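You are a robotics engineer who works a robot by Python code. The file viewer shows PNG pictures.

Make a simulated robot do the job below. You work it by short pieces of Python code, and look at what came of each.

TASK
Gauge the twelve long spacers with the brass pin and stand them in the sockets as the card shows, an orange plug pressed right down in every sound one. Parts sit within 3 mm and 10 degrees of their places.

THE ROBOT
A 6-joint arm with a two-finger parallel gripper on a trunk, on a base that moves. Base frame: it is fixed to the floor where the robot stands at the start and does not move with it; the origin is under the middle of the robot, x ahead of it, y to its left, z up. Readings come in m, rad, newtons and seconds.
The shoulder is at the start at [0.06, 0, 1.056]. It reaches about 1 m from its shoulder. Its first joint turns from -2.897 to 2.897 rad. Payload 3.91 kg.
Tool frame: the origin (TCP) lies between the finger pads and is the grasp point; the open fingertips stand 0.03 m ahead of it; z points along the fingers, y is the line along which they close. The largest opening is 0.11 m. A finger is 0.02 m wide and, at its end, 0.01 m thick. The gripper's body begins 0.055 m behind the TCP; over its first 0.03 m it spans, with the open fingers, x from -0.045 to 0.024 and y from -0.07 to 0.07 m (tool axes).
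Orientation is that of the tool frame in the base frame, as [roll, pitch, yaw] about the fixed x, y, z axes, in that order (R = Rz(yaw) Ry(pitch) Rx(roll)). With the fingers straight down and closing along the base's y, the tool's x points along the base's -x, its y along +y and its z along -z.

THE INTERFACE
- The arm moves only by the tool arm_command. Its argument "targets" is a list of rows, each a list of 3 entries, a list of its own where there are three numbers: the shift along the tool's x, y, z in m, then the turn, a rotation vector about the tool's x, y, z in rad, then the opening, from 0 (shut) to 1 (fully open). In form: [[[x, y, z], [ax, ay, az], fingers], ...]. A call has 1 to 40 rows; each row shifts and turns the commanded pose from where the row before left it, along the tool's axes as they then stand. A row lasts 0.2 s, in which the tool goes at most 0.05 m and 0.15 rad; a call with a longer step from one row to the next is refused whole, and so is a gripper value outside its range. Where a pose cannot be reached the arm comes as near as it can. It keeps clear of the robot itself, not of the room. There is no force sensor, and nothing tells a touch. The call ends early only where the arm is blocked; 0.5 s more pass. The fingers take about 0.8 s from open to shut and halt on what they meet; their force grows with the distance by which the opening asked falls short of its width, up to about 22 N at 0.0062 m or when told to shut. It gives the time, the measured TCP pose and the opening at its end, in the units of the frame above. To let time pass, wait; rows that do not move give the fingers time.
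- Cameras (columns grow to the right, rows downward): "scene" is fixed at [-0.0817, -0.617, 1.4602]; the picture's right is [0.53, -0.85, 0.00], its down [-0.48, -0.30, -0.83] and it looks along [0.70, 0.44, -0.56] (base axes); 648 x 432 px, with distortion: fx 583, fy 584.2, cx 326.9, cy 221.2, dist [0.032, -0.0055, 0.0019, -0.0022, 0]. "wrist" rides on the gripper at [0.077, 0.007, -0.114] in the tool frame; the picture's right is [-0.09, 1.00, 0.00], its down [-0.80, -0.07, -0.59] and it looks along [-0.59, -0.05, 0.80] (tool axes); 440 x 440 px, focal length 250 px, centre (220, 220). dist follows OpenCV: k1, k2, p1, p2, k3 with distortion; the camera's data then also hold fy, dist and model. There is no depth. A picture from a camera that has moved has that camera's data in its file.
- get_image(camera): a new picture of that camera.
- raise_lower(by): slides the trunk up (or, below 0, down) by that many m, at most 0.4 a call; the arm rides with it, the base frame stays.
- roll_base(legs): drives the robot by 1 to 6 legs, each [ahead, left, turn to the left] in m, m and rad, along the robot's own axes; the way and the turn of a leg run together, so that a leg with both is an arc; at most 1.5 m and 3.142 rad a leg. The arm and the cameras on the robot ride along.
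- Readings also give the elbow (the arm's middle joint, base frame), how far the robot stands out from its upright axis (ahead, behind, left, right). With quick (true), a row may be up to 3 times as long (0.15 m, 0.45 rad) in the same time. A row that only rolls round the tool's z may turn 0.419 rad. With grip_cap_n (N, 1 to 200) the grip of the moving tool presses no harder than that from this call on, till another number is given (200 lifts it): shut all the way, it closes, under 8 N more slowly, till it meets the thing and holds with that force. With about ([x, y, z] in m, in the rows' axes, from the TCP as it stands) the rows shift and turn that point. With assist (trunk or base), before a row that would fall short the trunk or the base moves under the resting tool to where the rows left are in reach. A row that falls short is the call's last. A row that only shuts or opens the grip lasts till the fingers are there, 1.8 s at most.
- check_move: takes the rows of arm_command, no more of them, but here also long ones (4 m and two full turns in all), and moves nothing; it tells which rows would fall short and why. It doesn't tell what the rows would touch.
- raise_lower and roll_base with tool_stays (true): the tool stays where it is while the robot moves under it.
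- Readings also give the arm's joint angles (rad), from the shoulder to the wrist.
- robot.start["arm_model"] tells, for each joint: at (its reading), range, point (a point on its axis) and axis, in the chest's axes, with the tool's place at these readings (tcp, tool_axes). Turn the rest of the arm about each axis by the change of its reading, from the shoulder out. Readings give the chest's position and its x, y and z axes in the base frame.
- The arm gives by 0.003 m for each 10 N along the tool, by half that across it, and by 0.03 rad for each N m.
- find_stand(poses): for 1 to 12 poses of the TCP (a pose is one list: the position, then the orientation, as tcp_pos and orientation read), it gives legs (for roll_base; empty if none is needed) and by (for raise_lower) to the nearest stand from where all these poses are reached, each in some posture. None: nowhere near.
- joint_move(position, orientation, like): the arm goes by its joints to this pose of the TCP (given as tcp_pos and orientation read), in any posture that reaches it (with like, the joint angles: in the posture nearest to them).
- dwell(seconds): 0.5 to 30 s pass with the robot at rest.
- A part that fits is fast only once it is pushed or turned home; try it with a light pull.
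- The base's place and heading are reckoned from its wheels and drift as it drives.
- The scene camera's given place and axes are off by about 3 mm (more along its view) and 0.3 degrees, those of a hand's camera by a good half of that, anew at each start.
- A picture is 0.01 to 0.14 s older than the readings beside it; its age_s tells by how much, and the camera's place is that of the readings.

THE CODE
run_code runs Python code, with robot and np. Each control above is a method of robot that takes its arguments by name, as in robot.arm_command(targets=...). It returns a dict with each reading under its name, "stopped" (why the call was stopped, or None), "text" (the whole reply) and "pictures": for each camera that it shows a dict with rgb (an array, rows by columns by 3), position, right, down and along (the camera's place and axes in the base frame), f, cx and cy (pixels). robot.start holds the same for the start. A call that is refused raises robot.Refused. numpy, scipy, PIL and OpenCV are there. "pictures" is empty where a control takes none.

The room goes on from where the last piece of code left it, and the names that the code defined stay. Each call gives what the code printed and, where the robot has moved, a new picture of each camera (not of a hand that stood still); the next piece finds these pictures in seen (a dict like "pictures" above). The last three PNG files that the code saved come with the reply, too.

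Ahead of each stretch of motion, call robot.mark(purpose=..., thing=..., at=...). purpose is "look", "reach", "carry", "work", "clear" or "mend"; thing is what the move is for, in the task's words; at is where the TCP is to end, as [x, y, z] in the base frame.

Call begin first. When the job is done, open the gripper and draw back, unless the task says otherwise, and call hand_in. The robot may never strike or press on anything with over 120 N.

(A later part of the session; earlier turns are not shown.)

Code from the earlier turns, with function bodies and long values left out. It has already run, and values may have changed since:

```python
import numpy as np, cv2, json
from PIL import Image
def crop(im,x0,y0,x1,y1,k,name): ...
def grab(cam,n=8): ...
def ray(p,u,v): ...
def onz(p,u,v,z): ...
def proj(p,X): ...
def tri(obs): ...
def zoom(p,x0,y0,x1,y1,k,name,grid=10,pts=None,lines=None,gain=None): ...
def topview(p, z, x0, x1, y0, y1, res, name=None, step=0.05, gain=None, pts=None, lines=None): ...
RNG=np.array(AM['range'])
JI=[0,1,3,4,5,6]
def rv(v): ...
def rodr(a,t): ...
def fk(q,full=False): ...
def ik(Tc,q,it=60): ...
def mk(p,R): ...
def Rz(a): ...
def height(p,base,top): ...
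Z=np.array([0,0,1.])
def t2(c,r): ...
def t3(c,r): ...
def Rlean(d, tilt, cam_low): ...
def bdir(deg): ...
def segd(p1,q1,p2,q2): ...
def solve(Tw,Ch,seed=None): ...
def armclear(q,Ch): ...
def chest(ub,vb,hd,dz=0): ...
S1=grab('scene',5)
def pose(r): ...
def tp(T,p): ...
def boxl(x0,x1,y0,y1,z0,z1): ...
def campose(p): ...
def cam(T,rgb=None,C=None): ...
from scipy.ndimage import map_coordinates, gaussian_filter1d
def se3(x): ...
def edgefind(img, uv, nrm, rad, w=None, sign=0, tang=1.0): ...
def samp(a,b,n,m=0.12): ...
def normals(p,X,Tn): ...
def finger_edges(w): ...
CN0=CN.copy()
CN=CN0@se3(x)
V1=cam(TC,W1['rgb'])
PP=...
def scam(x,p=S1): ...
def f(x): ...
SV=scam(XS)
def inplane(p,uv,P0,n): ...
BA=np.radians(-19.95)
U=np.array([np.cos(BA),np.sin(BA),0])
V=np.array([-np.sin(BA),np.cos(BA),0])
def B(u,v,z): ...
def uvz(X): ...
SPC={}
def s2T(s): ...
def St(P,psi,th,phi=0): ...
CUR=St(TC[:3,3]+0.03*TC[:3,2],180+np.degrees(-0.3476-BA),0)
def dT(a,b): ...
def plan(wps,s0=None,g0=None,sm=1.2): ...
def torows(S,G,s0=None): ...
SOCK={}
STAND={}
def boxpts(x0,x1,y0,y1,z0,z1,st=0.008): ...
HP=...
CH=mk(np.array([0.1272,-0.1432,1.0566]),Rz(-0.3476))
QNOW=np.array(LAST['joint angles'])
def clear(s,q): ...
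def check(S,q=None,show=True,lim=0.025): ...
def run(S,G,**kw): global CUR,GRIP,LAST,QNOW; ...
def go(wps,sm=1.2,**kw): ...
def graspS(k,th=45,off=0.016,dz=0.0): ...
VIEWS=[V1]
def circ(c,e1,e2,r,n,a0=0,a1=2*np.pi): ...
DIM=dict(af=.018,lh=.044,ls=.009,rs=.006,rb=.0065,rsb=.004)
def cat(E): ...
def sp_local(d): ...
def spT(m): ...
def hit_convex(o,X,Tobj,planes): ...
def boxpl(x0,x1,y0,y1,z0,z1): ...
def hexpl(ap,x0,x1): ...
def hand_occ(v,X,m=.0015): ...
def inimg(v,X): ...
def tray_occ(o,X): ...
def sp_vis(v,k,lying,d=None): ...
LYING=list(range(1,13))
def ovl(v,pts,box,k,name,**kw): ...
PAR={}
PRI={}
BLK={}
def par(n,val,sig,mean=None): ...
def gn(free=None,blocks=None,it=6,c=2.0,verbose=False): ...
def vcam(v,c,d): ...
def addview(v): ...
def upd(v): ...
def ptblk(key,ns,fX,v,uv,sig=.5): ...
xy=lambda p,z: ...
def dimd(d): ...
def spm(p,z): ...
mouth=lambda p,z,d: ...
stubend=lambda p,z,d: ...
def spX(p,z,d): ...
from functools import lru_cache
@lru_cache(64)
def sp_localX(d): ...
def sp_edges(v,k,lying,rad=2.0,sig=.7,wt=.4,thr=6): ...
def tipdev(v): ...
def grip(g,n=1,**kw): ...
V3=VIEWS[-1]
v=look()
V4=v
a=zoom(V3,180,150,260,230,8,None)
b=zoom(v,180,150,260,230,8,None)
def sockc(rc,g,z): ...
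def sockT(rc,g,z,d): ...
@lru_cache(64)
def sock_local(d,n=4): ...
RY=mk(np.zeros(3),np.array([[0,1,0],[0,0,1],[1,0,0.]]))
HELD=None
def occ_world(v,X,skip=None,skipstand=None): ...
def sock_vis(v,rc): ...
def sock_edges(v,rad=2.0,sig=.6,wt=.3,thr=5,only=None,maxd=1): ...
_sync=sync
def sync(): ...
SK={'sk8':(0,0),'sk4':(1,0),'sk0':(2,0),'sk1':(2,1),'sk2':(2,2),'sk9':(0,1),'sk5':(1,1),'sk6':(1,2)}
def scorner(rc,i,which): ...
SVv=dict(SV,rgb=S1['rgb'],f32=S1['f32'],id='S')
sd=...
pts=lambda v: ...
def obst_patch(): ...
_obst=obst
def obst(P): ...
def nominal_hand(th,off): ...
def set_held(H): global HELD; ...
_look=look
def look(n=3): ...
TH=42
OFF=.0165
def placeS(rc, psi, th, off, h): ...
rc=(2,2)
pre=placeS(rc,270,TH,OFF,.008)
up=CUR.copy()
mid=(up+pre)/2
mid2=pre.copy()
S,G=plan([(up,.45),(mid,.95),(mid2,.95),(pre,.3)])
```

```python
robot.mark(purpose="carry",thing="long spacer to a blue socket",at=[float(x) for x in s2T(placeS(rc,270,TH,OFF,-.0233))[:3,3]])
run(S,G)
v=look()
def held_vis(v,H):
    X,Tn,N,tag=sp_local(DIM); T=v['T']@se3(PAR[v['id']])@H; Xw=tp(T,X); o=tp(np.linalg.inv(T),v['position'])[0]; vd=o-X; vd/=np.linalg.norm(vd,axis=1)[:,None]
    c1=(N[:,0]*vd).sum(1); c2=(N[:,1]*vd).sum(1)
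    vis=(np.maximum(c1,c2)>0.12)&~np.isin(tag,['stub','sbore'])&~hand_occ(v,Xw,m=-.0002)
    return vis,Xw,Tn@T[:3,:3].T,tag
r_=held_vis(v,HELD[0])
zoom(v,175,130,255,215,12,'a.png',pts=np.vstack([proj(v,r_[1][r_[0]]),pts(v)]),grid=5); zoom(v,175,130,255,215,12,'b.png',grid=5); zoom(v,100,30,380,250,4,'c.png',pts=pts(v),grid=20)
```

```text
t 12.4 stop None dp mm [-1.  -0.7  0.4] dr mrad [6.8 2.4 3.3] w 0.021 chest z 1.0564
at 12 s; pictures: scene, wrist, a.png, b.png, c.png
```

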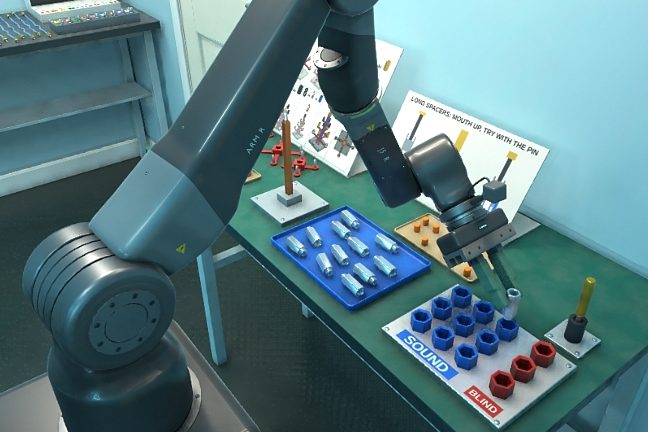

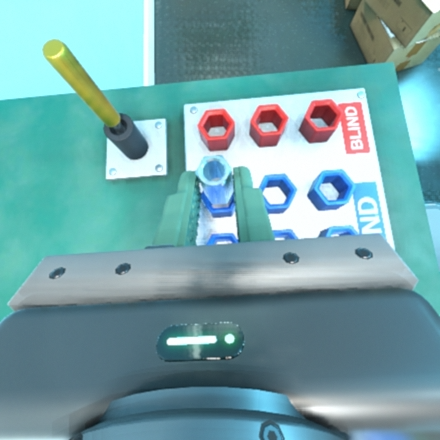

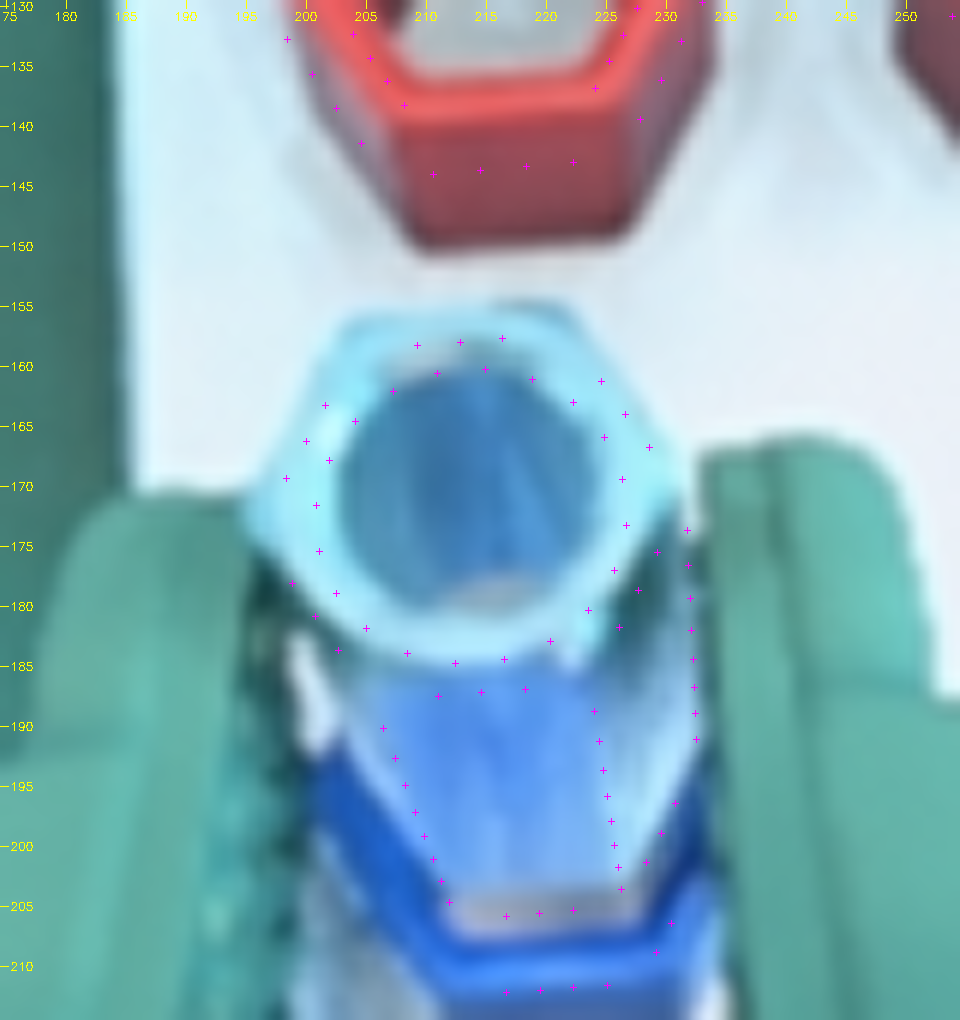

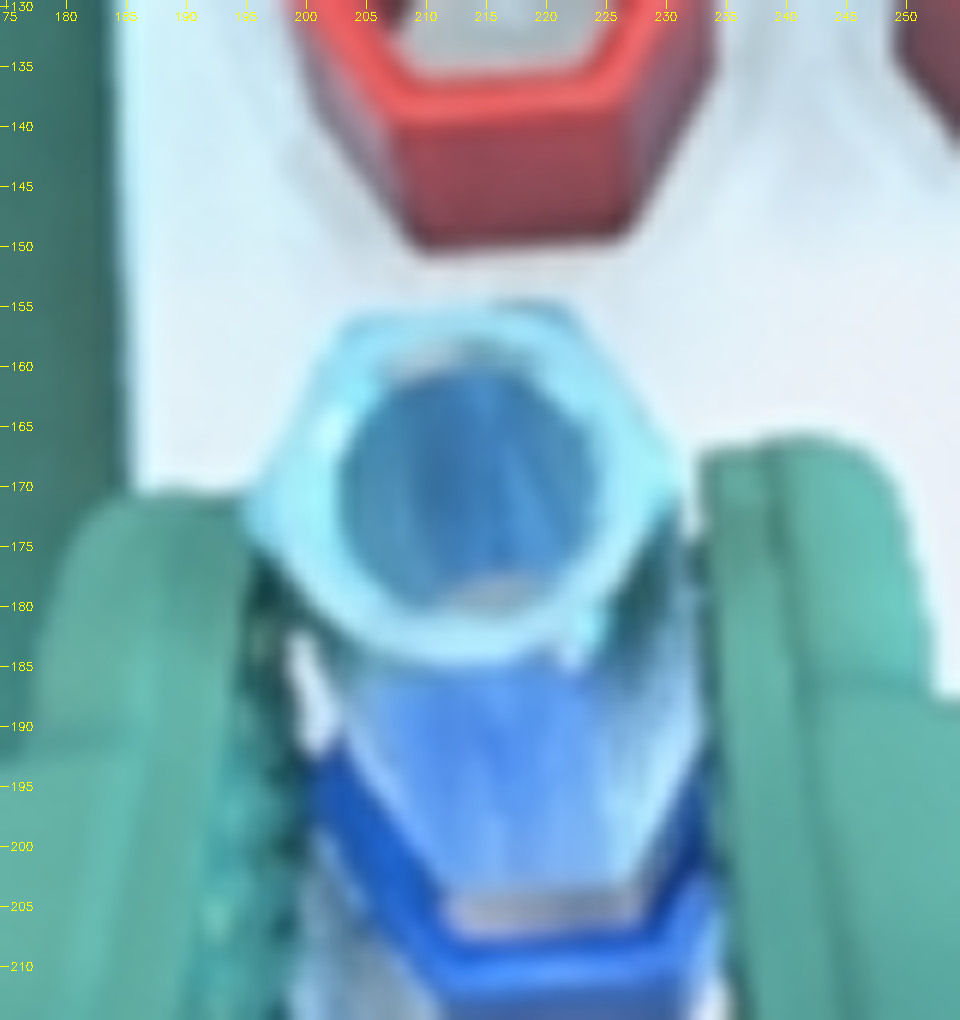

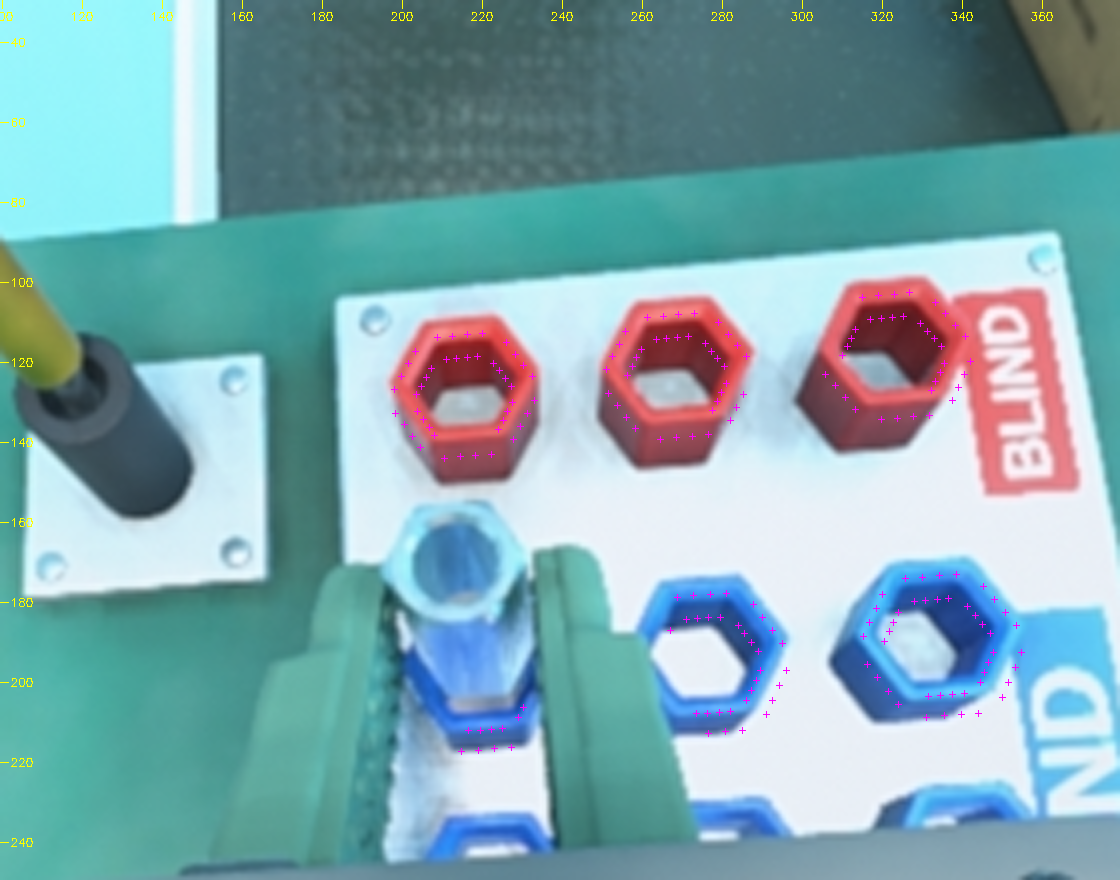

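```python
def gradmag(img):
    g=cv2.GaussianBlur(img,(0,0),0.8); gx=cv2.Sobel(g,cv2.CV_32F,1,0)/8; gy=cv2.Sobel(g,cv2.CV_32F,0,1)/8; return gx,gy
def bestshift(img,uv,n,R=7,cap=20):
    gx,gy=gradmag(img.astype(np.float32)); sh=np.arange(-R,R+.01,.5); DX,DY=np.meshgrid(sh,sh); P=uv[None]+np.stack([DX.ravel(),DY.ravel()],1)[:,None]
    m=0
    for c in range(3): m=m+(map_coordinates(gx[...,c],[P[...,1],P[...,0]],order=1)*n[:,0]+map_coordinates(gy[...,c],[P[...,1],P[...,0]],order=1)*n[:,1])**2
    sc=np.minimum(np.sqrt(m),cap).mean(1); i=sc.argmax(); return np.array([DX.ravel()[i],DY.ravel()[i]]),sc[i]
VS=np.array([.0012]*3+[.004]*3)
for w in VIEWS: PRI[w['id']]=(np.zeros(6),VS)
def addview(v):
    v['id']='v%d'%[i for i,w in enumerate(VIEWS) if w is v][0]; par(v['id'],np.zeros(6),VS)
def coarse(v,X,Tn,R=7):
    uv,n=normals(v,X,Tn); sh,sc=bestshift(v['f32'],uv,n,R); q=uv+sh
    gn([v['id']],{'c':(['C',v['id']],lambda c,d:(proj(vcam(v,c,d),X)-q).ravel(),4./len(X))}); upd(v); return sh,sc
def fit_socks(v,R=7,glob=False):
    r_=[sock_vis(v,rc) for rc in SOCK]; X=np.vstack([a[1][a[0]] for a in r_]); Tn=np.vstack([a[2][a[0]] for a in r_])
    sh=coarse(v,X,Tn,R)
    for rad in (2,1.5,1.2):
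        sock_edges(v,rad); sd,rs=gn(None if glob else [v['id']],it=4); sync()
    e=np.concatenate([r for k,r in rs.items() if k.endswith('_'+v['id']) and k[:4]=='e_sk'])
    print('sockets: shift',sh[0],'n',len(e),'med px %.2f'%(np.median(np.abs(e))*.6),'tip dev mm',np.round(uvz(tipdev(v))*1e3,2),'rot',np.round(PAR[v['id']][3:]*1e3,1)); return sd
par('hd',[.0062,.001],[.001,.0003])
def held_local(dm,hd):
    X,Tn,N,tag=sp_local(dimd(dm)); k=~np.isin(tag,['stub','sbore','bore']); ex,ey,ez=np.eye(3); c=circ(-hd[1]*ex,ey,ez,hd[0],20)
    return np.vstack([X[k],c[0]]),np.vstack([Tn[k],c[1]]),np.vstack([N[k],np.tile(ex,(20,2,1))]),np.r_[tag[k],['bore']*20]
@lru_cache(64)
def held_localX(dm,hd): return held_local(dm,hd)[0]
def fit_held(v,H0,name,sig=(.0012,.0003,.0015,.05,.012,.012),R=3):
    if name not in PAR: par(name,np.zeros(6),sig)
    piv=mk(np.array([-.011,0,0]),np.eye(3)); Hf=lambda h:H0@piv@se3(h)@np.linalg.inv(piv)
    for it,rad in enumerate((0,1.8,1.4,1.2)):
        X,Tn,N,tag=held_local(PAR['dim'],PAR['hd']); H=Hf(PAR[name]); pc=cam(np.eye(4)); Xt=tp(H,X); o=tp(np.linalg.inv(H),pc['position'])[0]; vd=o-X; vd/=np.linalg.norm(vd,axis=1)[:,None]
        c1=(N[:,0]*vd).sum(1); c2=(N[:,1]*vd).sum(1)
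        vis=(np.maximum(c1,c2)>0.15)&~hand_occ(dict(position=pc['position'],w=v['w'],T=np.eye(4)),Xt,m=.0006)
        if 'mask' in v: vis&=v['mask'](proj(pc,Xt))
        I=np.where(vis)[0]; uv,n=normals(pc,Xt[I],Tn[I]@H[:3,:3].T)
        if it==0:
            sh,sc=bestshift(v['f32'],uv,n,R); q=uv+sh
            gn([name],{'c':([name],lambda h:(proj(pc,tp(Hf(h),X[I]))-q).ravel(),8./len(I))}); continue
        o_,st=edgefind(v['f32'],uv,n,rad); ok=st>4; I=I[ok]; q=(uv+o_[:,None]*n)[ok]; n=n[ok]
        key='e_held_'+v['id']; BLK[key]=(['C',name,'dim','hd'],lambda c,h,dm,hd,I=I,q=q,n=n:((proj(cam(np.eye(4),C=CN0@se3(c)),tp(Hf(h),held_localX(tuple(dm),tuple(hd))[I]))-q)*n).sum(1)/.5,.4)
        sd,rs=gn([name],it=4)
    print('held: n',len(I),'med px %.2f'%(np.median(np.abs(rs[key]))*.5),'mm',np.round(PAR[name][:3]*1e3,2),'deg',np.round(np.degrees(PAR[name][3:]),2),'sd',np.round(sd[name]*1e3,1))
    v['heldpts']=proj(pc,tp(Hf(PAR[name]),X[I])); return Hf
V5=VIEWS[-1]; H9=HELD[0]
Hf=fit_held(V5,H9,'h9'); set_held(Hf(PAR['h9'])); V5['held']=HELD
sd=fit_socks(V5,glob=True)
Hf=fit_held(V5,H9,'h9'); sd,rs=gn(it=4); sync(); set_held(Hf(PAR['h9']))
for n in ['C','S','v0','v1','v2','v3','v4','zplug','zsock','zplate','zsp','grid','sdim','dim','hd','h9']: print(n,PAR[n]*1e3,sd[n]*1e3)
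def rel(v,rc,H=None):
    T=v['T']@se3(PAR[v['id']])@(HELD[0] if H is None else H)
    return uvz(tp(T,[0,0,0])[0]-SOCK[rc])*1e3,uvz(tp(T,[-.042,0,0])[0]-SOCK[rc])*1e3,uvz(T[:3,0]),np.degrees(np.arctan2(T[:3,2]@V,T[:3,2]@U))
print(rel(V5,rc))
zoom(V5,175,130,255,215,12,'a.png',pts=np.vstack([V5['heldpts'],pts(V5)]),grid=5); zoom(V5,100,30,380,250,4,'c.png',pts=pts(V5),grid=20)
```

```text
held: n 56 med px 0.22 mm [ 2.15  0.16 -0.81] deg [-1.5  -0.19 -0.35] sd [ 0.8  0.1  0.3 22.   7.4  7.8]
sockets: shift [-1. -4.] n 193 med px 0.12 tip dev mm [-0.23  2.27 -0.19] rot [ 1.  -2.5 -2.4]
held: n 56 med px 0.21 mm [ 1.49  0.1  -0.94] deg [-2.16  0.12  0.06] sd [ 0.8  0.1  0.3 21.1  7.2  7. ]
C [ 2.2083  0.8394 -0.1612 -3.8407  3.1359  4.2586] [0.3426 0.3306 0.2806 1.784  2.0132 1.5407]
S [-0.5113 -2.9312  8.4257  2.7796 -7.0299 -3.6294] [2.5426 2.0275 2.48   1.8747 2.435  1.8864]
v0 [-0.2993  0.7945  0.1321  1.2311 -1.3225  2.0218] [0.8699 0.9341 0.887  2.3576 2.5016 1.9299]
v1 [ 1.4817  0.3147 -1.3444 -2.4462  3.1778  3.0889] [0.6129 0.5867 0.6156 2.3163 2.1494 1.9493]
v2 [ 0.6387 -0.3228 -0.6926 -2.9579 -2.3543 -0.1553] [0.6193 0.5654 0.5982 2.1336 2.0311 1.9308]
v3 [ 0.2867 -0.4023 -0.375   1.022  -1.3691 -0.3588] [0.619  0.567  0.6001 2.2263 2.0553 1.9757]
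v4 [-1.5802  0.2738 -1.5608  0.9409 -2.4593 -2.3803] [0.7287 0.738  0.7828 3.3697 3.5352 2.7055]
zplug [818.2922] [0.7809]
zsock [832.6806] [0.7103]
zplate [809.2003] [0.9452]
zsp [812.688] [0.7148]
grid [ 655.7593 -163.4164   -3.117    45.6558   45.7476  155.1564] [0.6275 0.6143 2.5643 0.1795 0.2016 0.5356]
sdim [14.3388 11.4     9.9353  1.5592 -0.5937] [0.0725 2.     0.071  0.1304 6.272 ]
dim [18.2212 42.5062  7.1307  6.5453  7.6068  4.9547] [0.1142 0.3254 0.2824 0.1509 0.0908 0.1339]
hd [6.4274 1.0838] [0.1205 0.2619]
h9 [  1.461    0.111   -0.955  -37.9215   1.9136   0.9836] [ 0.9287  0.1445  0.4177 21.1292  7.5029  7.1536]
(array([ 0.1058,  2.6746, 59.2074]), array([ 0.0179,  2.8589, 17.2079]), array([ 0.0021, -0.0044,  1.    ]), np.float64(87.95830039652722))
at 12 s; pictures: a.png, c.png
```

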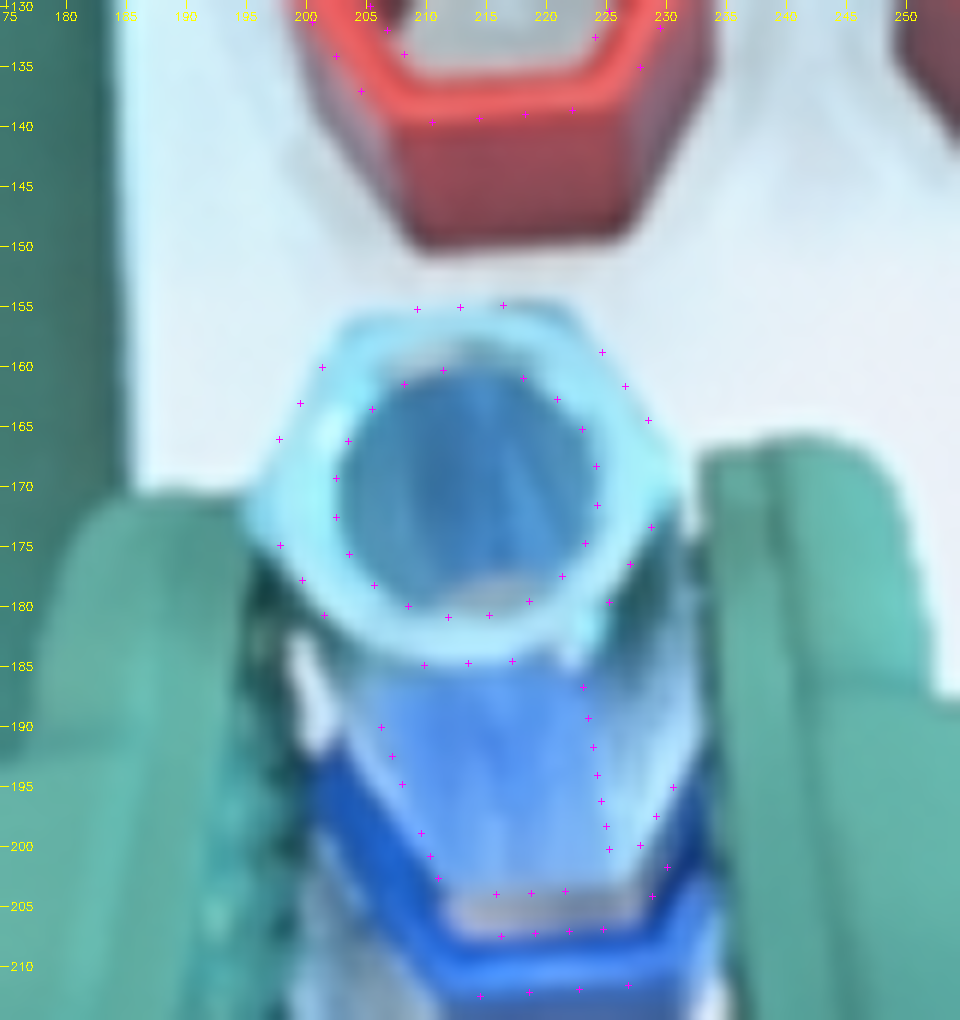

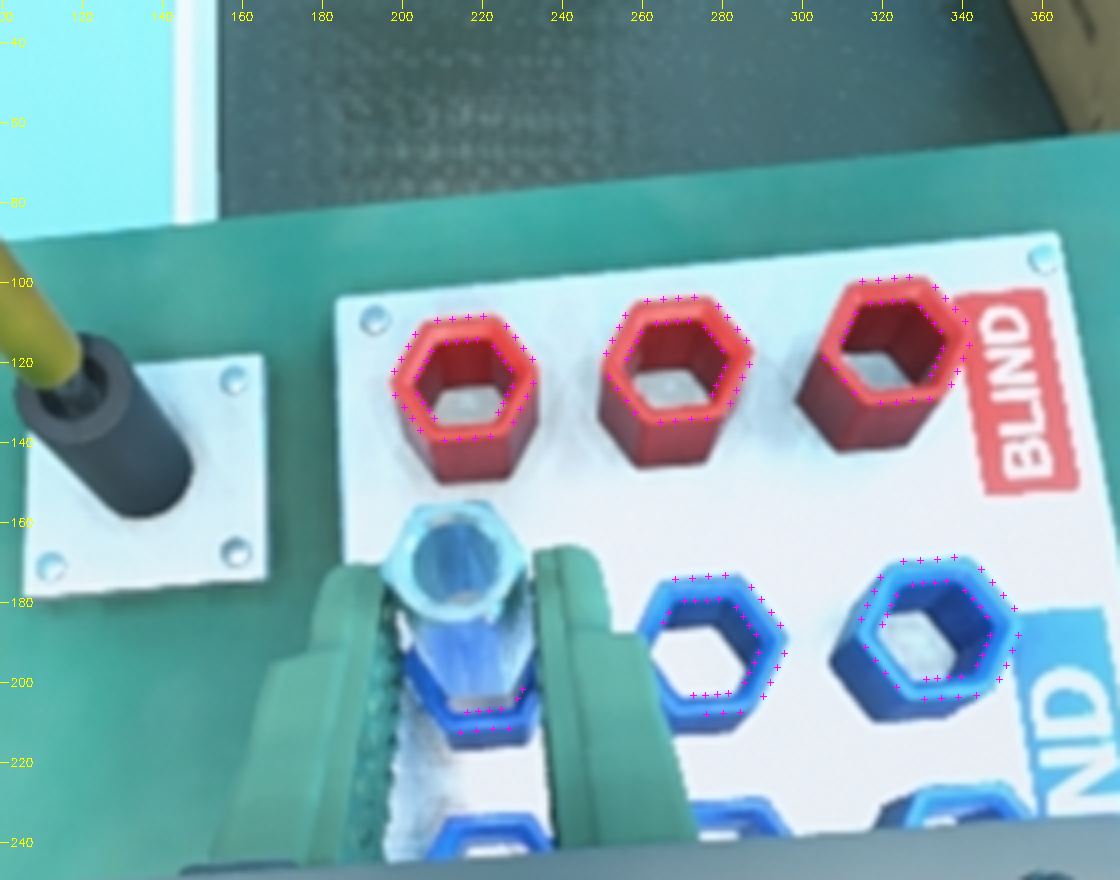

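```python
def insertS(v,rc,gap=.0007):
    m,b,ax,yaw=rel(v,rc); e=(m*0.35+b*0.65)*1e-3
    depth=PAR['zsock'][0]-PAR['zplate'][0]
    s1=CUR.copy(); s1[:3]-=e[0]*U+e[1]*V; s1[2]-=max(0,m[2]*1e-3-.05-.002)
    s2=s1.copy(); s2[2]=CUR[2]-(m[2]*1e-3-.05+depth-gap)
    return s1,s2
s1,s2=insertS(V5,rc); print(uvz(s1[:3]-CUR[:3]),uvz(s2[:3]-CUR[:3]))
go([(s1,.12),(s2,.18)],sm=.8)
v=look(); V6=v; PAR[v['id']]=PAR[V5['id']].copy(); upd(v)
fit_socks(v); Hf2=fit_held(v,H9,'h9b'); print(rel(v,rc,Hf2(PAR['h9b'])))
zoom(v,175,130,255,215,12,'a.png',grid=5)
```

```text
[-0.     -0.0028 -0.0072] [-0.     -0.0028 -0.032 ]
t 13.8 stop None dp mm [-2.2 -0.2  0.9] dr mrad [-5.2  1.7  4.1] w 0.021 chest z 1.0564
sockets: shift [-1.   1.5] n 213 med px 0.13 tip dev mm [-0.41  1.9   1.32] rot [ 0.   2.8 -2.2]
held: n 49 med px 0.27 mm [ 1.37  0.04 -1.09] deg [ 1.43 -0.21  0.24] sd [ 0.8  0.1  0.3 22.5  7.5  8.7]
(array([-0.1401, -0.4656, 28.6343]), array([ -0.3845,  -0.7369, -13.3641]), array([0.0058, 0.0065, 1.    ]), np.float64(91.512900263103))
at 14 s; pictures: scene, wrist, a.png
```

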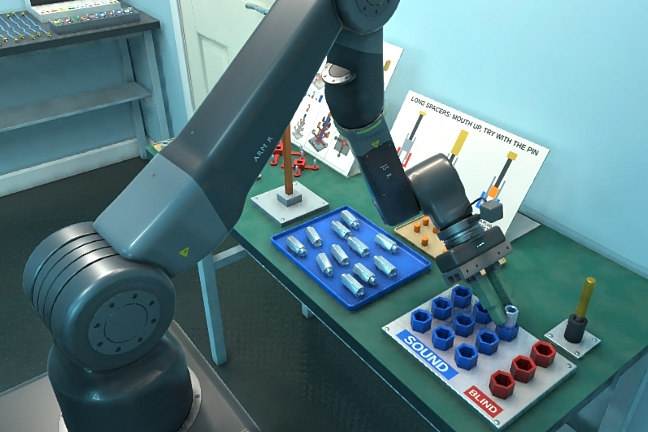

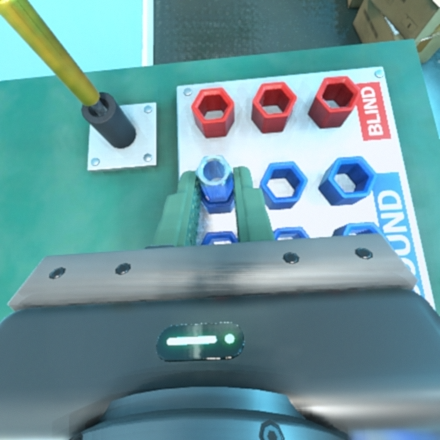

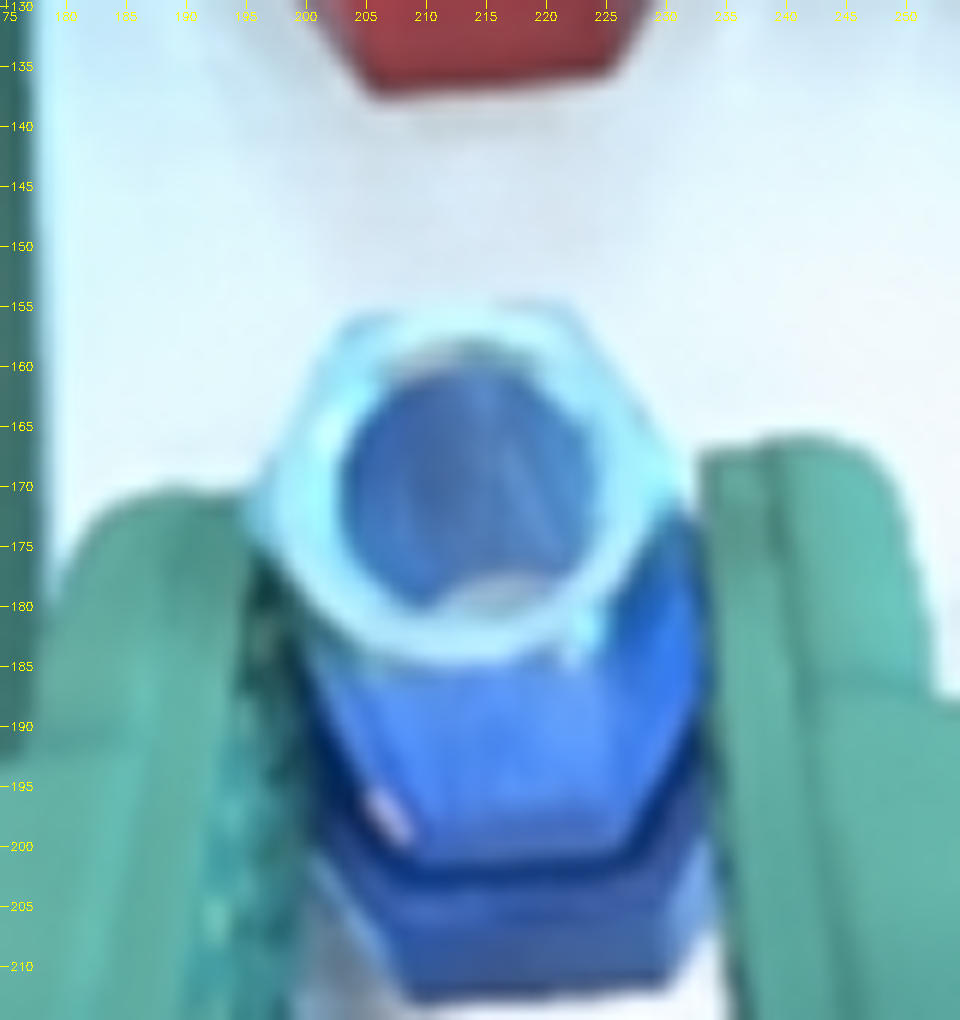

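```python
robot.mark(purpose="clear",thing="long spacer in its socket",at=[float(x) for x in s2T(CUR)[:3,3]+[0,0,.04]])
grip(0.027/0.11)
set_held(None); STAND[rc]=9
v=look(); V7=v; PAR[v['id']]=PAR[V6['id']].copy(); upd(v); fit_socks(v)
Hf2=fit_held(v,H9,'h9c',sig=(.002,.002,.002,.1,.03,.03)); print(rel(v,rc,Hf2(PAR['h9c'])))
a=zoom(V6,180,145,250,220,9,None);b=zoom(v,180,145,250,220,9,None); Image.fromarray(np.hstack([a,b])).save('a.png')
zoom(v,0,0,170,180,6,'b.png')
```

```text
t 14.8 stop None dp mm [-2.7  0.2  0.6] dr mrad [-4.2  1.1  0.8] w 0.0274 chest z 1.0564
sockets: shift [-1.  0.] n 200 med px 0.15 tip dev mm [-1.15  2.02  1.06] rot [-1.4  2.4  0.9]
held: n 56 med px 0.26 mm [ 0.69  0.36 -1.14] deg [ 1.79 -0.47  0.09] sd [ 1.   0.1  0.4 25.4  9.2  9.4]
(array([-0.6182, -0.3579, 27.6963]), array([ -0.6936,  -0.8034, -14.3013]), array([0.0018, 0.0106, 0.9999]), np.float64(91.69327757557703))
at 15 s; pictures: scene, wrist, a.png, b.png
```

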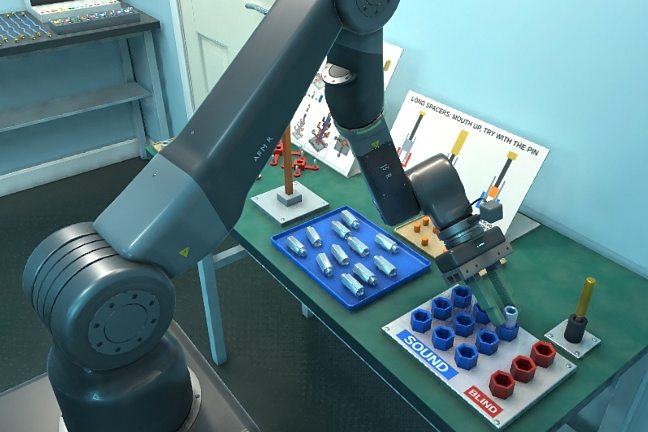

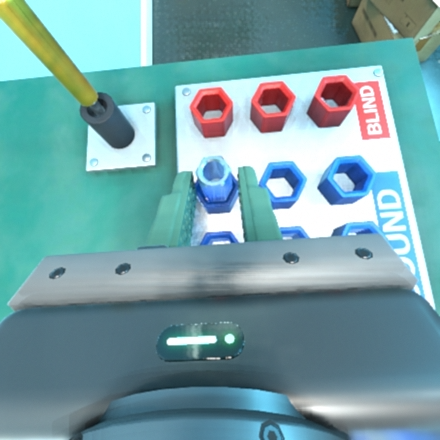

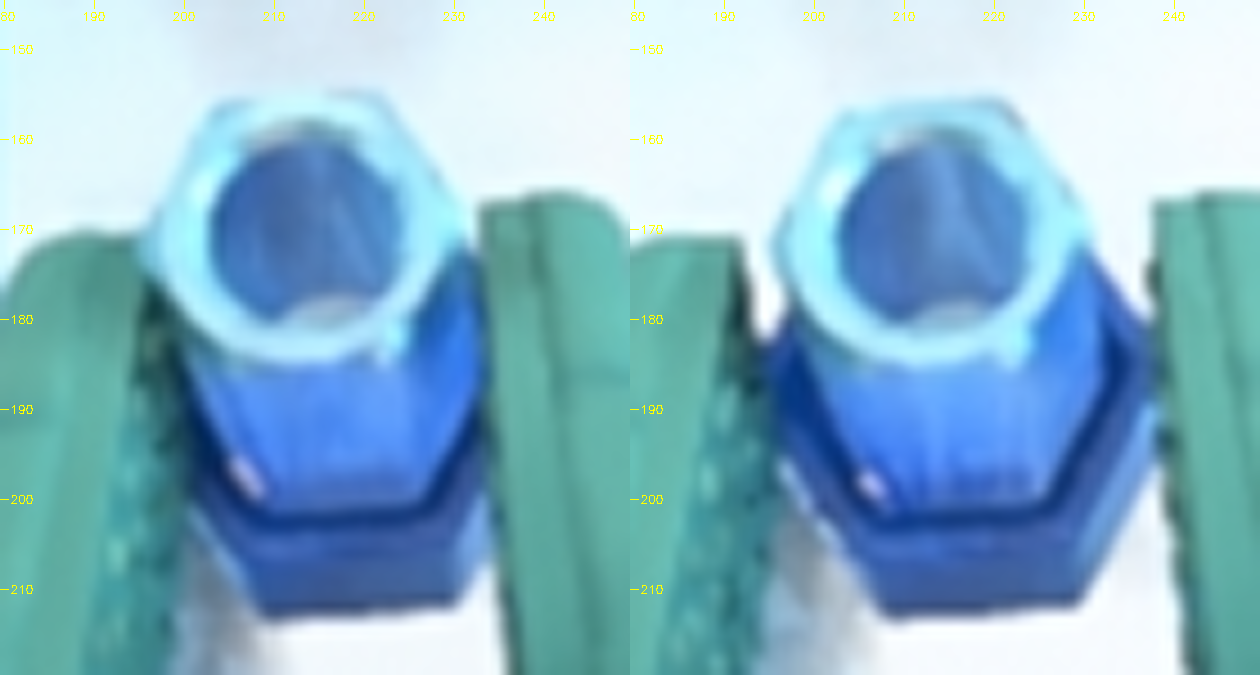

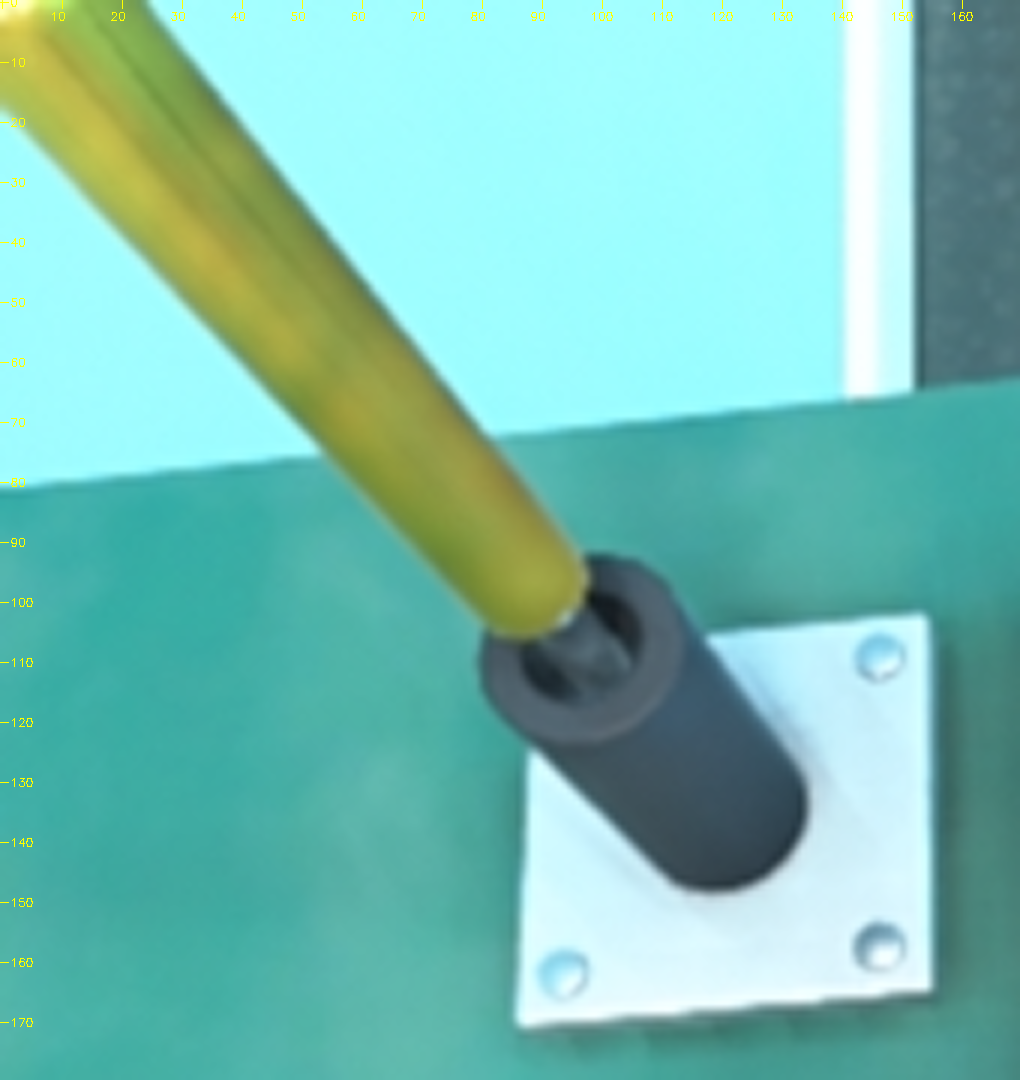

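```python
par('depth',.022,.002)
sd,rs=gn(it=4); sync()
for n in ['C','zplug','zsock','zplate','zsp','grid','dim']: print(n,PAR[n]*1e3)
for w in VIEWS: print(w['id'],np.round(uvz(tipdev(w))*1e3,2),np.round(uvz(w['Tm'][:3,3]-w['T'][:3,3])*1e3,1) if 'Tm' in w else '')
def seedq(s):
    T=np.linalg.inv(CH)@s2T(s); az=np.arctan2(T[1,3],T[0,3]-.06)
    s0=s.copy(); s0[4]=0; q=np.array([-az,.9,0,1.6,0,.6,-np.radians(s[3]-180)+az*1.0])
    for t in np.linspace(0,1,8): s0[4]=s[4]*t; q,e=ik(np.linalg.inv(CH)@s2T(s0),q)
    return q
for k in (11,5,8,4,1):
    for th in (45,40,35,30,25,20,15,10):
        g=graspS(k,th,.015); q,e,o=clear(g,seedq(g)); print(k,th,np.round(q[[4,5,6]],2),{a:round(float(b),3) for a,b in sorted(o.items(),key=lambda t:t[1])[:3]})
```

```text
C [ 2.1687  0.9955 -0.317  -3.4767  3.4078  4.0684]
zplug [818.0449]
zsock [832.4783]
zplate [808.9557]
zsp [812.3925]
grid [ 656.0083 -163.936    -2.876    45.6587   45.8851  155.2621]
dim [18.3218 42.4649  7.1499  6.5731  7.6202  4.9671]
v0 [ 0.41  0.63 -0.15] 
v1 [-0.31 -2.41 -0.34] [-1.  -1.4  0.8]
v2 [ 0.35 -1.27 -0.21] [ 0.1 -0.   1.5]
v3 [ 0.61 -0.84 -0.23] [0.2 0.3 1.9]
v4 [-0.01  1.39 -0.65] [-1.  -0.7  0.4]
v5 [-0.16  1.02  0.88] [-2.2 -0.2  0.9]
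v6 [-0.91  1.15  0.62] [-2.7  0.2  0.6]
11 45 [-0.69  1.11  2.73] {'cam/lying': 0.025, 'body/lying': 0.032, 'cam/tray': 0.032}
11 40 [-0.66  1.03  2.69] {'cam/lying': 0.039, 'body/lying': 0.039, 'cam/tray': 0.046}
11 35 [-0.63  0.95  2.65] {'body/lying': 0.045, 'cam/lying': 0.052, 'body/tray': 0.052}
11 30 [-0.58  0.88  2.6 ] {'body/lying': 0.051, 'body/tray': 0.058, 'cam/lying': 0.065}
11 25 [-0.53  0.81  2.53] {'body/lying': 0.056, 'body/tray': 0.063, 'cam/lying': 0.077}
11 20 [-0.46  0.74  2.45] {'body/lying': 0.061, 'body/tray': 0.068, 'back/lying': 0.078}
11 15 [-0.38  0.68  2.35] {'body/lying': 0.066, 'body/tray': 0.073, 'back/lying': 0.079}
11 10 [-0.27  0.63  2.23] {'body/lying': 0.07, 'body/tray': 0.077, 'back/lying': 0.078}
5 45 [-0.7   1.23  2.54] {'fore/post': -0.017, 'wrist/post': 0.027, 'body/lying': 0.032}
5 40 [-0.66  1.16  2.5 ] {'fore/post': -0.006, 'body/lying': 0.039, 'wrist/post': 0.041}
5 35 [-0.61  1.09  2.46] {'fore/post': 0.006, 'body/lying': 0.045, 'body/tray': 0.052}
5 30 [-0.55  1.02  2.41] {'fore/post': 0.018, 'body/lying': 0.051, 'body/tray': 0.058}
5 25 [-0.48  0.96  2.35] {'fore/post': 0.032, 'body/lying': 0.056, 'body/tray': 0.063}
5 20 [-0.41  0.91  2.27] {'fore/post': 0.046, 'body/lying': 0.061, 'body/tray': 0.068}
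5 15 [-0.32  0.86  2.19] {'fore/post': 0.063, 'body/lying': 0.066, 'body/tray': 0.073}
5 10 [-0.23  0.82  2.09] {'body/lying': 0.07, 'body/plugs': 0.076, 'body/tray': 0.077}
8 45 [-0.39  1.33  2.83] {'fore/post': -0.006, 'wrist/post': 0.006, 'cam/rack': 0.029}
8 40 [-0.37  1.24  2.82] {'fore/post': 0.008, 'wrist/post': 0.021, 'cam/post': 0.039}
8 35 [-0.35  1.15  2.8 ] {'fore/post': 0.023, 'wrist/post': 0.037, 'cam/post': 0.044}
8 30 [-0.33  1.06  2.78] {'fore/post': 0.038, 'cam/post': 0.051, 'body/lying': 0.051}
8 25 [-0.3   0.96  2.75] {'fore/post': 0.054, 'body/lying': 0.056, 'cam/post': 0.059}
8 20 [-0.27  0.87  2.71] {'body/lying': 0.061, 'cam/post': 0.068, 'body/tray': 0.068}
8 15 [-0.23  0.78  2.66] {'body/lying': 0.066, 'body/tray': 0.073, 'cam/post': 0.078}
8 10 [-0.17  0.69  2.6 ] {'body/lying': 0.07, 'body/tray': 0.077, 'back/lying': 0.078}
4 45 [-0.46  1.31  2.77] {'cam/parts': -0.009, 'fore/post': 0.016, 'body/post': 0.019}
4 40 [-0.44  1.23  2.76] {'cam/parts': 0.004, 'fore/post': 0.013, 'wrist/post': 0.022}
4 35 [-0.41  1.14  2.73] {'fore/post': 0.012, 'cam/parts': 0.019, 'wrist/post': 0.022}
4 30 [-0.38  1.05  2.71] {'fore/post': 0.016, 'wrist/post': 0.026, 'cam/parts': 0.035}
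4 25 [-0.35  0.96  2.67] {'fore/post': 0.025, 'wrist/post': 0.035, 'cam/post': 0.043}
4 20 [-0.31  0.88  2.62] {'fore/post': 0.037, 'cam/post': 0.043, 'wrist/post': 0.047}
4 15 [-0.26  0.8   2.57] {'cam/post': 0.042, 'fore/post': 0.052, 'wrist/post': 0.061}
4 10 [-0.19  0.72  2.49] {'cam/post': 0.045, 'fore/post': 0.067, 'body/lying': 0.071}
1 45 [-0.5   1.55  2.58] {'fore/post': -0.027, 'cam/parts': -0.01, 'body/post': 0.0}
1 40 [-0.46  1.46  2.57] {'fore/post': -0.035, 'cam/parts': 0.003, 'body/post': 0.007}
1 35 [-0.42  1.38  2.56] {'fore/post': -0.043, 'wrist/post': 0.014, 'body/post': 0.015}
1 30 [-0.38  1.29  2.54] {'fore/post': -0.047, 'wrist/post': 0.014, 'body/post': 0.024}
1 25 [-0.33  1.21  2.51] {'fore/post': -0.045, 'wrist/post': 0.02, 'body/post': 0.033}
1 20 [-0.28  1.13  2.47] {'fore/post': -0.04, 'wrist/post': 0.03, 'body/post': 0.043}
1 15 [-0.23  1.05  2.43] {'fore/post': -0.026, 'wrist/post': 0.042, 'body/post': 0.054}
1 10 [-0.16  0.97  2.37] {'fore/post': -0.01, 'cam/post': 0.055, 'wrist/post': 0.056}
at 15 s; pictures: none, as the robot has not moved
```

```python
S3=grab('scene',2); SV3=scam(PAR['S'],S3)
_,ps,ax=fk(QNOW,True); ps=tp(CH,ps); ax=ax@CH[:3,:3].T; wc=ps[3]+ax[3]*((ps[4]-ps[3])@ax[3])
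print(uvz(ps),uvz(ax),uvz(wc))
Tf=mk(wc,np.stack([ax[4],np.cross(ax[3],ax[4]),ax[3]],1)); print(tp(np.linalg.inv(Tf),ps[3:]))
T=s2T(CUR)
L=[proj(SV3,tp(Tf,l)) for l in boxl(-.025,.025,-.04,.04,-.18,.04)]+[proj(SV3,tp(T,l)) for l in boxl(-.045,.024,-.07,.07,-.085,-.055)]
zoom(S3,320,70,540,345,4,'a.png',gain=.6,lines=L,pts=proj(SV3,np.vstack([ps,wc])),grid=20)
```

```text
[[ 0.2278 -0.0918  0.8768]
 [ 0.2277 -0.0919  1.0568]
 [ 0.5717 -0.0667  1.3184]
 [ 0.5792 -0.0661  1.1931]
 [ 0.7439 -0.0817  1.0013]
 [ 0.7439 -0.1338  0.9547]] [[ 0.0006  0.0006 -1.    ]
 [-0.0736  0.9973  0.0006]
 [-0.0736  0.9973  0.0006]
 [ 0.4509  0.0338 -0.8919]
 [-0.8363  0.3653 -0.4089]
 [ 0.0002 -0.7455 -0.6665]] [ 0.6896 -0.0578  0.9747]
[[-0.      0.     -0.2448]
 [-0.0651 -0.0001 -0.    ]
 [-0.065  -0.0577  0.0399]]
at 15 s; pictures: a.png
```

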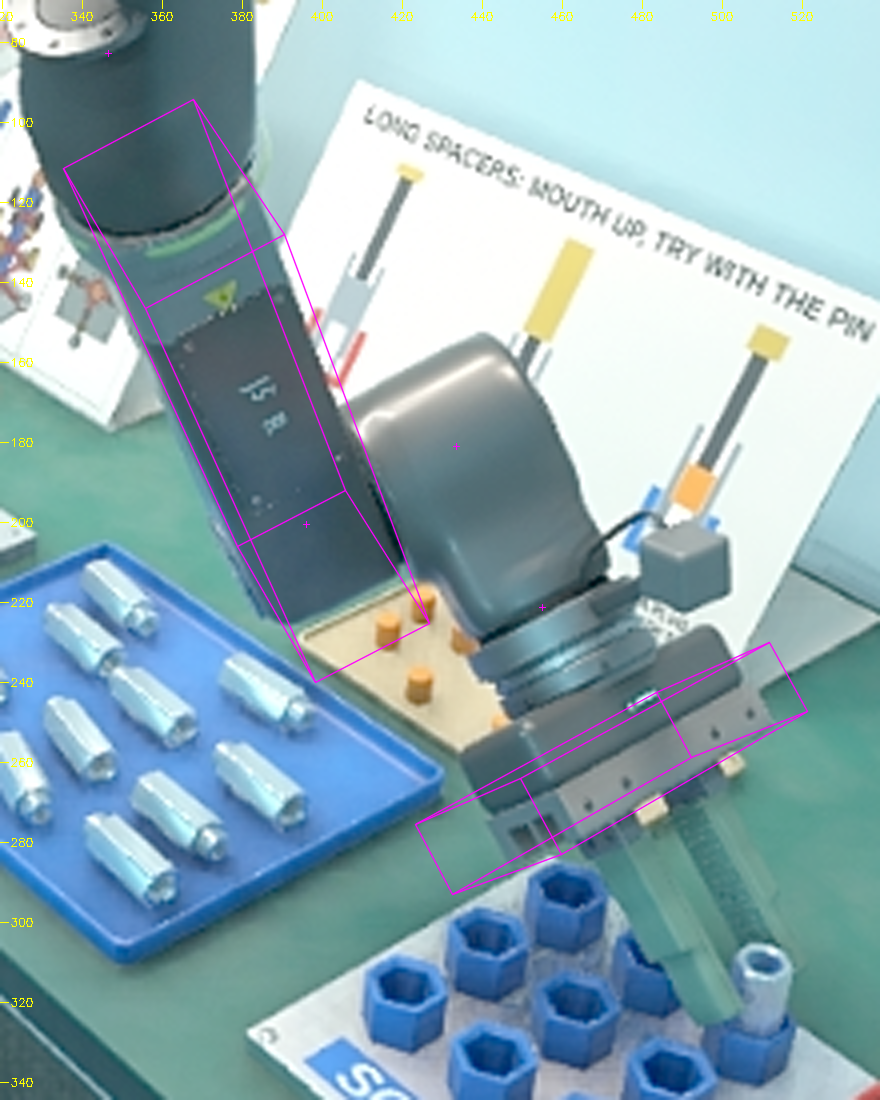

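```python
def cylpts(r,z0,z1,st=.01):
    out=[]
    for z in np.linspace(z0,z1,max(2,int((z1-z0)/st)+1)): out.append(circ(z*Z,np.eye(3)[0],np.eye(3)[1],r,int(6.3*r/st)+1)[0])
    for z in (z0,z1):
        for rr in np.arange(r-st,0,-st): out.append(circ(z*Z,np.eye(3)[0],np.eye(3)[1],rr,int(6.3*rr/st)+1)[0])
    return np.vstack(out)
FORE=np.vstack([boxpts(-.03,.03,-.043,.043,-.24,0,.012),cylpts(.043,-.03,.03)[:,[2,0,1]],cylpts(.048,-.105,-.025)[:,[2,0,1]]])
HP['neck']=cylpts(.042,-.205,-.105); HP['body']=boxpts(-.026,.026,-.062,.062,-.105,-.055)
def fingerpts(w):
    return np.vstack([boxpts(-.01,.01,*sorted((s_*w/2,s_*(w/2+th))),z0,z1,.005) for s_ in(1,-1) for th,z0,z1 in((.01,.006,.03),(.015,-.055,.006))])
def clear(s,q,w=None):
    T=s2T(s); q,e=ik(np.linalg.inv(CH)@T,q); out={}
    _,ps,ax=fk(q,True); ps=tp(CH,ps); ax=ax@CH[:3,:3].T; wc=ps[3]+ax[3]*((ps[4]-ps[3])@ax[3])
    parts={k:tp(T,P) for k,P in HP.items()}
    parts['fore']=tp(mk(wc,np.stack([ax[4],np.cross(ax[3],ax[4]),ax[3]],1)),FORE)
    if w is not None: parts['fing']=tp(T,fingerpts(w))
    for k,P in parts.items():
        for n,d in obst(P).items(): out[k+'/'+n]=d.min()
    return q,e,out
def check(S,G=None,q=None,show=True,lim=0.02,wheld=.021,s0=None):
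    q=QNOW.copy() if q is None else q; best={};Q=[q];E=0;at={}
    for i,s in enumerate(S):
        w=None if G is None else (G[i]*.11 if G[i]>0 else wheld)
        q,e,o=clear(s,q,w);Q.append(q);E=max(E,e)
        for k,v in o.items():
            if v<best.get(k,9): best[k]=v;at[k]=i
    Q=np.array(Q); mg=np.minimum(Q-RNG[:,0],RNG[:,1]-Q)[:,JI].min(0)
    if show: print('rows',len(S),'ikerr %.4f'%E,'lim %.2f'%mg.min(),'minq6 %.2f'%Q[:,5].min(),'maxdq %.2f'%np.abs(np.diff(Q,axis=0)).max(),'q',np.round(q,2),{k:(round(float(v)*1e3),at[k]) for k,v in sorted(best.items(),key=lambda t:t[1]) if v<lim})
    return q,best,mg.min()
for k in (5,8,4,1):
    for th in (40,35,30,25,20,15,10,5):
        g=graspS(k,th,.015); q,e,o=clear(g,seedq(g)); print(k,th,{a:round(float(b)*1e3) for a,b in sorted(o.items(),key=lambda t:t[1])[:2]})
DEVP=B(.0003,-.0012,-.0002); OFF=.015
g=graspS(10,42,OFF); g[:3]-=DEVP; g[2]-=.0003
out=CUR.copy(); out[:3]+=.028*Z+.015*V
above=g.copy(); above[2]+=.035
mid=(out+above)/2; mid[2]=.885
S,G=plan([(out,.45),(mid,.95),(above,.95),(g,.28)]); check(S,G)
```

```text
5 40 {'fore/post': 3, 'body/lying': 39}
5 35 {'fore/post': 11, 'body/lying': 45}
5 30 {'fore/post': 22, 'body/lying': 51}
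5 25 {'fore/post': 35, 'body/lying': 56}
5 20 {'fore/post': 51, 'body/lying': 61}
5 15 {'body/lying': 66, 'fore/post': 71}
5 10 {'body/lying': 70, 'body/plugs': 76}
5 5 {'body/lying': 73, 'back/lying': 77}
8 40 {'fore/post': 15, 'neck/post': 34}
8 35 {'fore/post': 30, 'cam/post': 44}
8 30 {'fore/post': 46, 'cam/post': 51}
8 25 {'body/lying': 56, 'cam/post': 59}
8 20 {'body/lying': 61, 'cam/post': 68}
8 15 {'body/lying': 66, 'body/tray': 73}
8 10 {'body/lying': 70, 'body/tray': 77}
8 5 {'body/lying': 73, 'back/lying': 77}
4 40 {'cam/parts': 4, 'fore/post': 17}
4 35 {'fore/post': 13, 'cam/parts': 19}
4 30 {'fore/post': 11, 'neck/post': 29}
4 25 {'fore/post': 20, 'neck/post': 38}
4 20 {'fore/post': 39, 'cam/post': 43}
4 15 {'cam/post': 42, 'fore/post': 57}
4 10 {'cam/post': 45, 'body/lying': 71}
4 5 {'cam/post': 50, 'body/lying': 73}
1 40 {'fore/post': -5, 'cam/parts': 3}
1 35 {'fore/post': -8, 'body/post': 16}
1 30 {'fore/post': -6, 'neck/post': 18}
1 25 {'fore/post': -5, 'neck/post': 24}
1 20 {'fore/post': -5, 'neck/post': 33}
1 15 {'fore/post': -6, 'neck/post': 46}
1 10 {'fore/post': 6, 'cam/post': 55}
1 5 {'fore/post': 20, 'cam/post': 56}
rows 18 ikerr 0.0000 lim 0.71 minq6 0.82 maxdq 0.18 q [ 0.11  1.    0.    1.46  0.92  0.99 -2.29] {'fing/tray': (-9, 17), 'fing/lying': (3, 16), 'fing/stand': (3, 0), 'fing/sock': (5, 0), 'fing/table': (7, 17)}
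at 15 s; pictures: none, as the robot has not moved
```

```python
robot.mark(purpose="reach",thing="long spacer",at=[float(x) for x in s2T(g)[:3,3]])
run(S,G)
def fit_lying(v,R=5,free_sp=()):
    r_=[sp_vis(v,k,LYING) for k in LYING]; X=np.vstack([a[1][a[0]] for a in r_]); Tn=np.vstack([a[2][a[0]] for a in r_])
    sh=coarse(v,X,Tn,R)
    for rad in (2,1.5):
        for k in LYING: sp_edges(v,k,LYING,rad)
        sd,rs=gn([v['id']]+['sp%d'%k for k in LYING],it=4); sync()
    print('lying: shift',sh[0],'n',len(X),'tip dev mm',np.round(uvz(tipdev(v))*1e3,2),'rot',np.round(PAR[v['id']][3:]*1e3,1))
def ingrasp(v,k):
    T=v['T']@se3(PAR[v['id']]); Ts=spT(SPC[k]); P=tp(np.linalg.inv(Ts),tp(T,[0,0,.03]))[0]; y=Ts[:3,:3].T@T[:3,1]
    print('tips in spacer frame (along, across, up) mm',np.round(P*1e3,1),'yaw err deg %.1f'%np.degrees(y[0]))
def lypts(v): return proj(v,np.vstack([(lambda r:r[1][r[0]])(sp_vis(v,k,LYING)) for k in LYING]))
v=look(); fit_lying(v); ingrasp(v,10)
a=zoom(v,180,145,255,225,8,None,pts=lypts(v));b=zoom(v,180,145,255,225,8,None); Image.fromarray(np.hstack([a,b])).save('a.png'); zoom(v,130,130,400,240,5,'b.png',grid=20)
```

```text
t 18.7 stop None dp mm [ 0.7  0.5 14. ] dr mrad [ 17.5 -20.   10.7] w 0.0265 chest z 1.0572
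lying: shift [-5.  5.] n 227 tip dev mm [-3.62  0.36 -2.91] rot [-3.2  5.7 -2.2]
tips in spacer frame (along, across, up) mm [-16.4  -4.   -3. ] yaw err deg 0.1
at 19 s; pictures: scene, wrist, a.png, b.png
```

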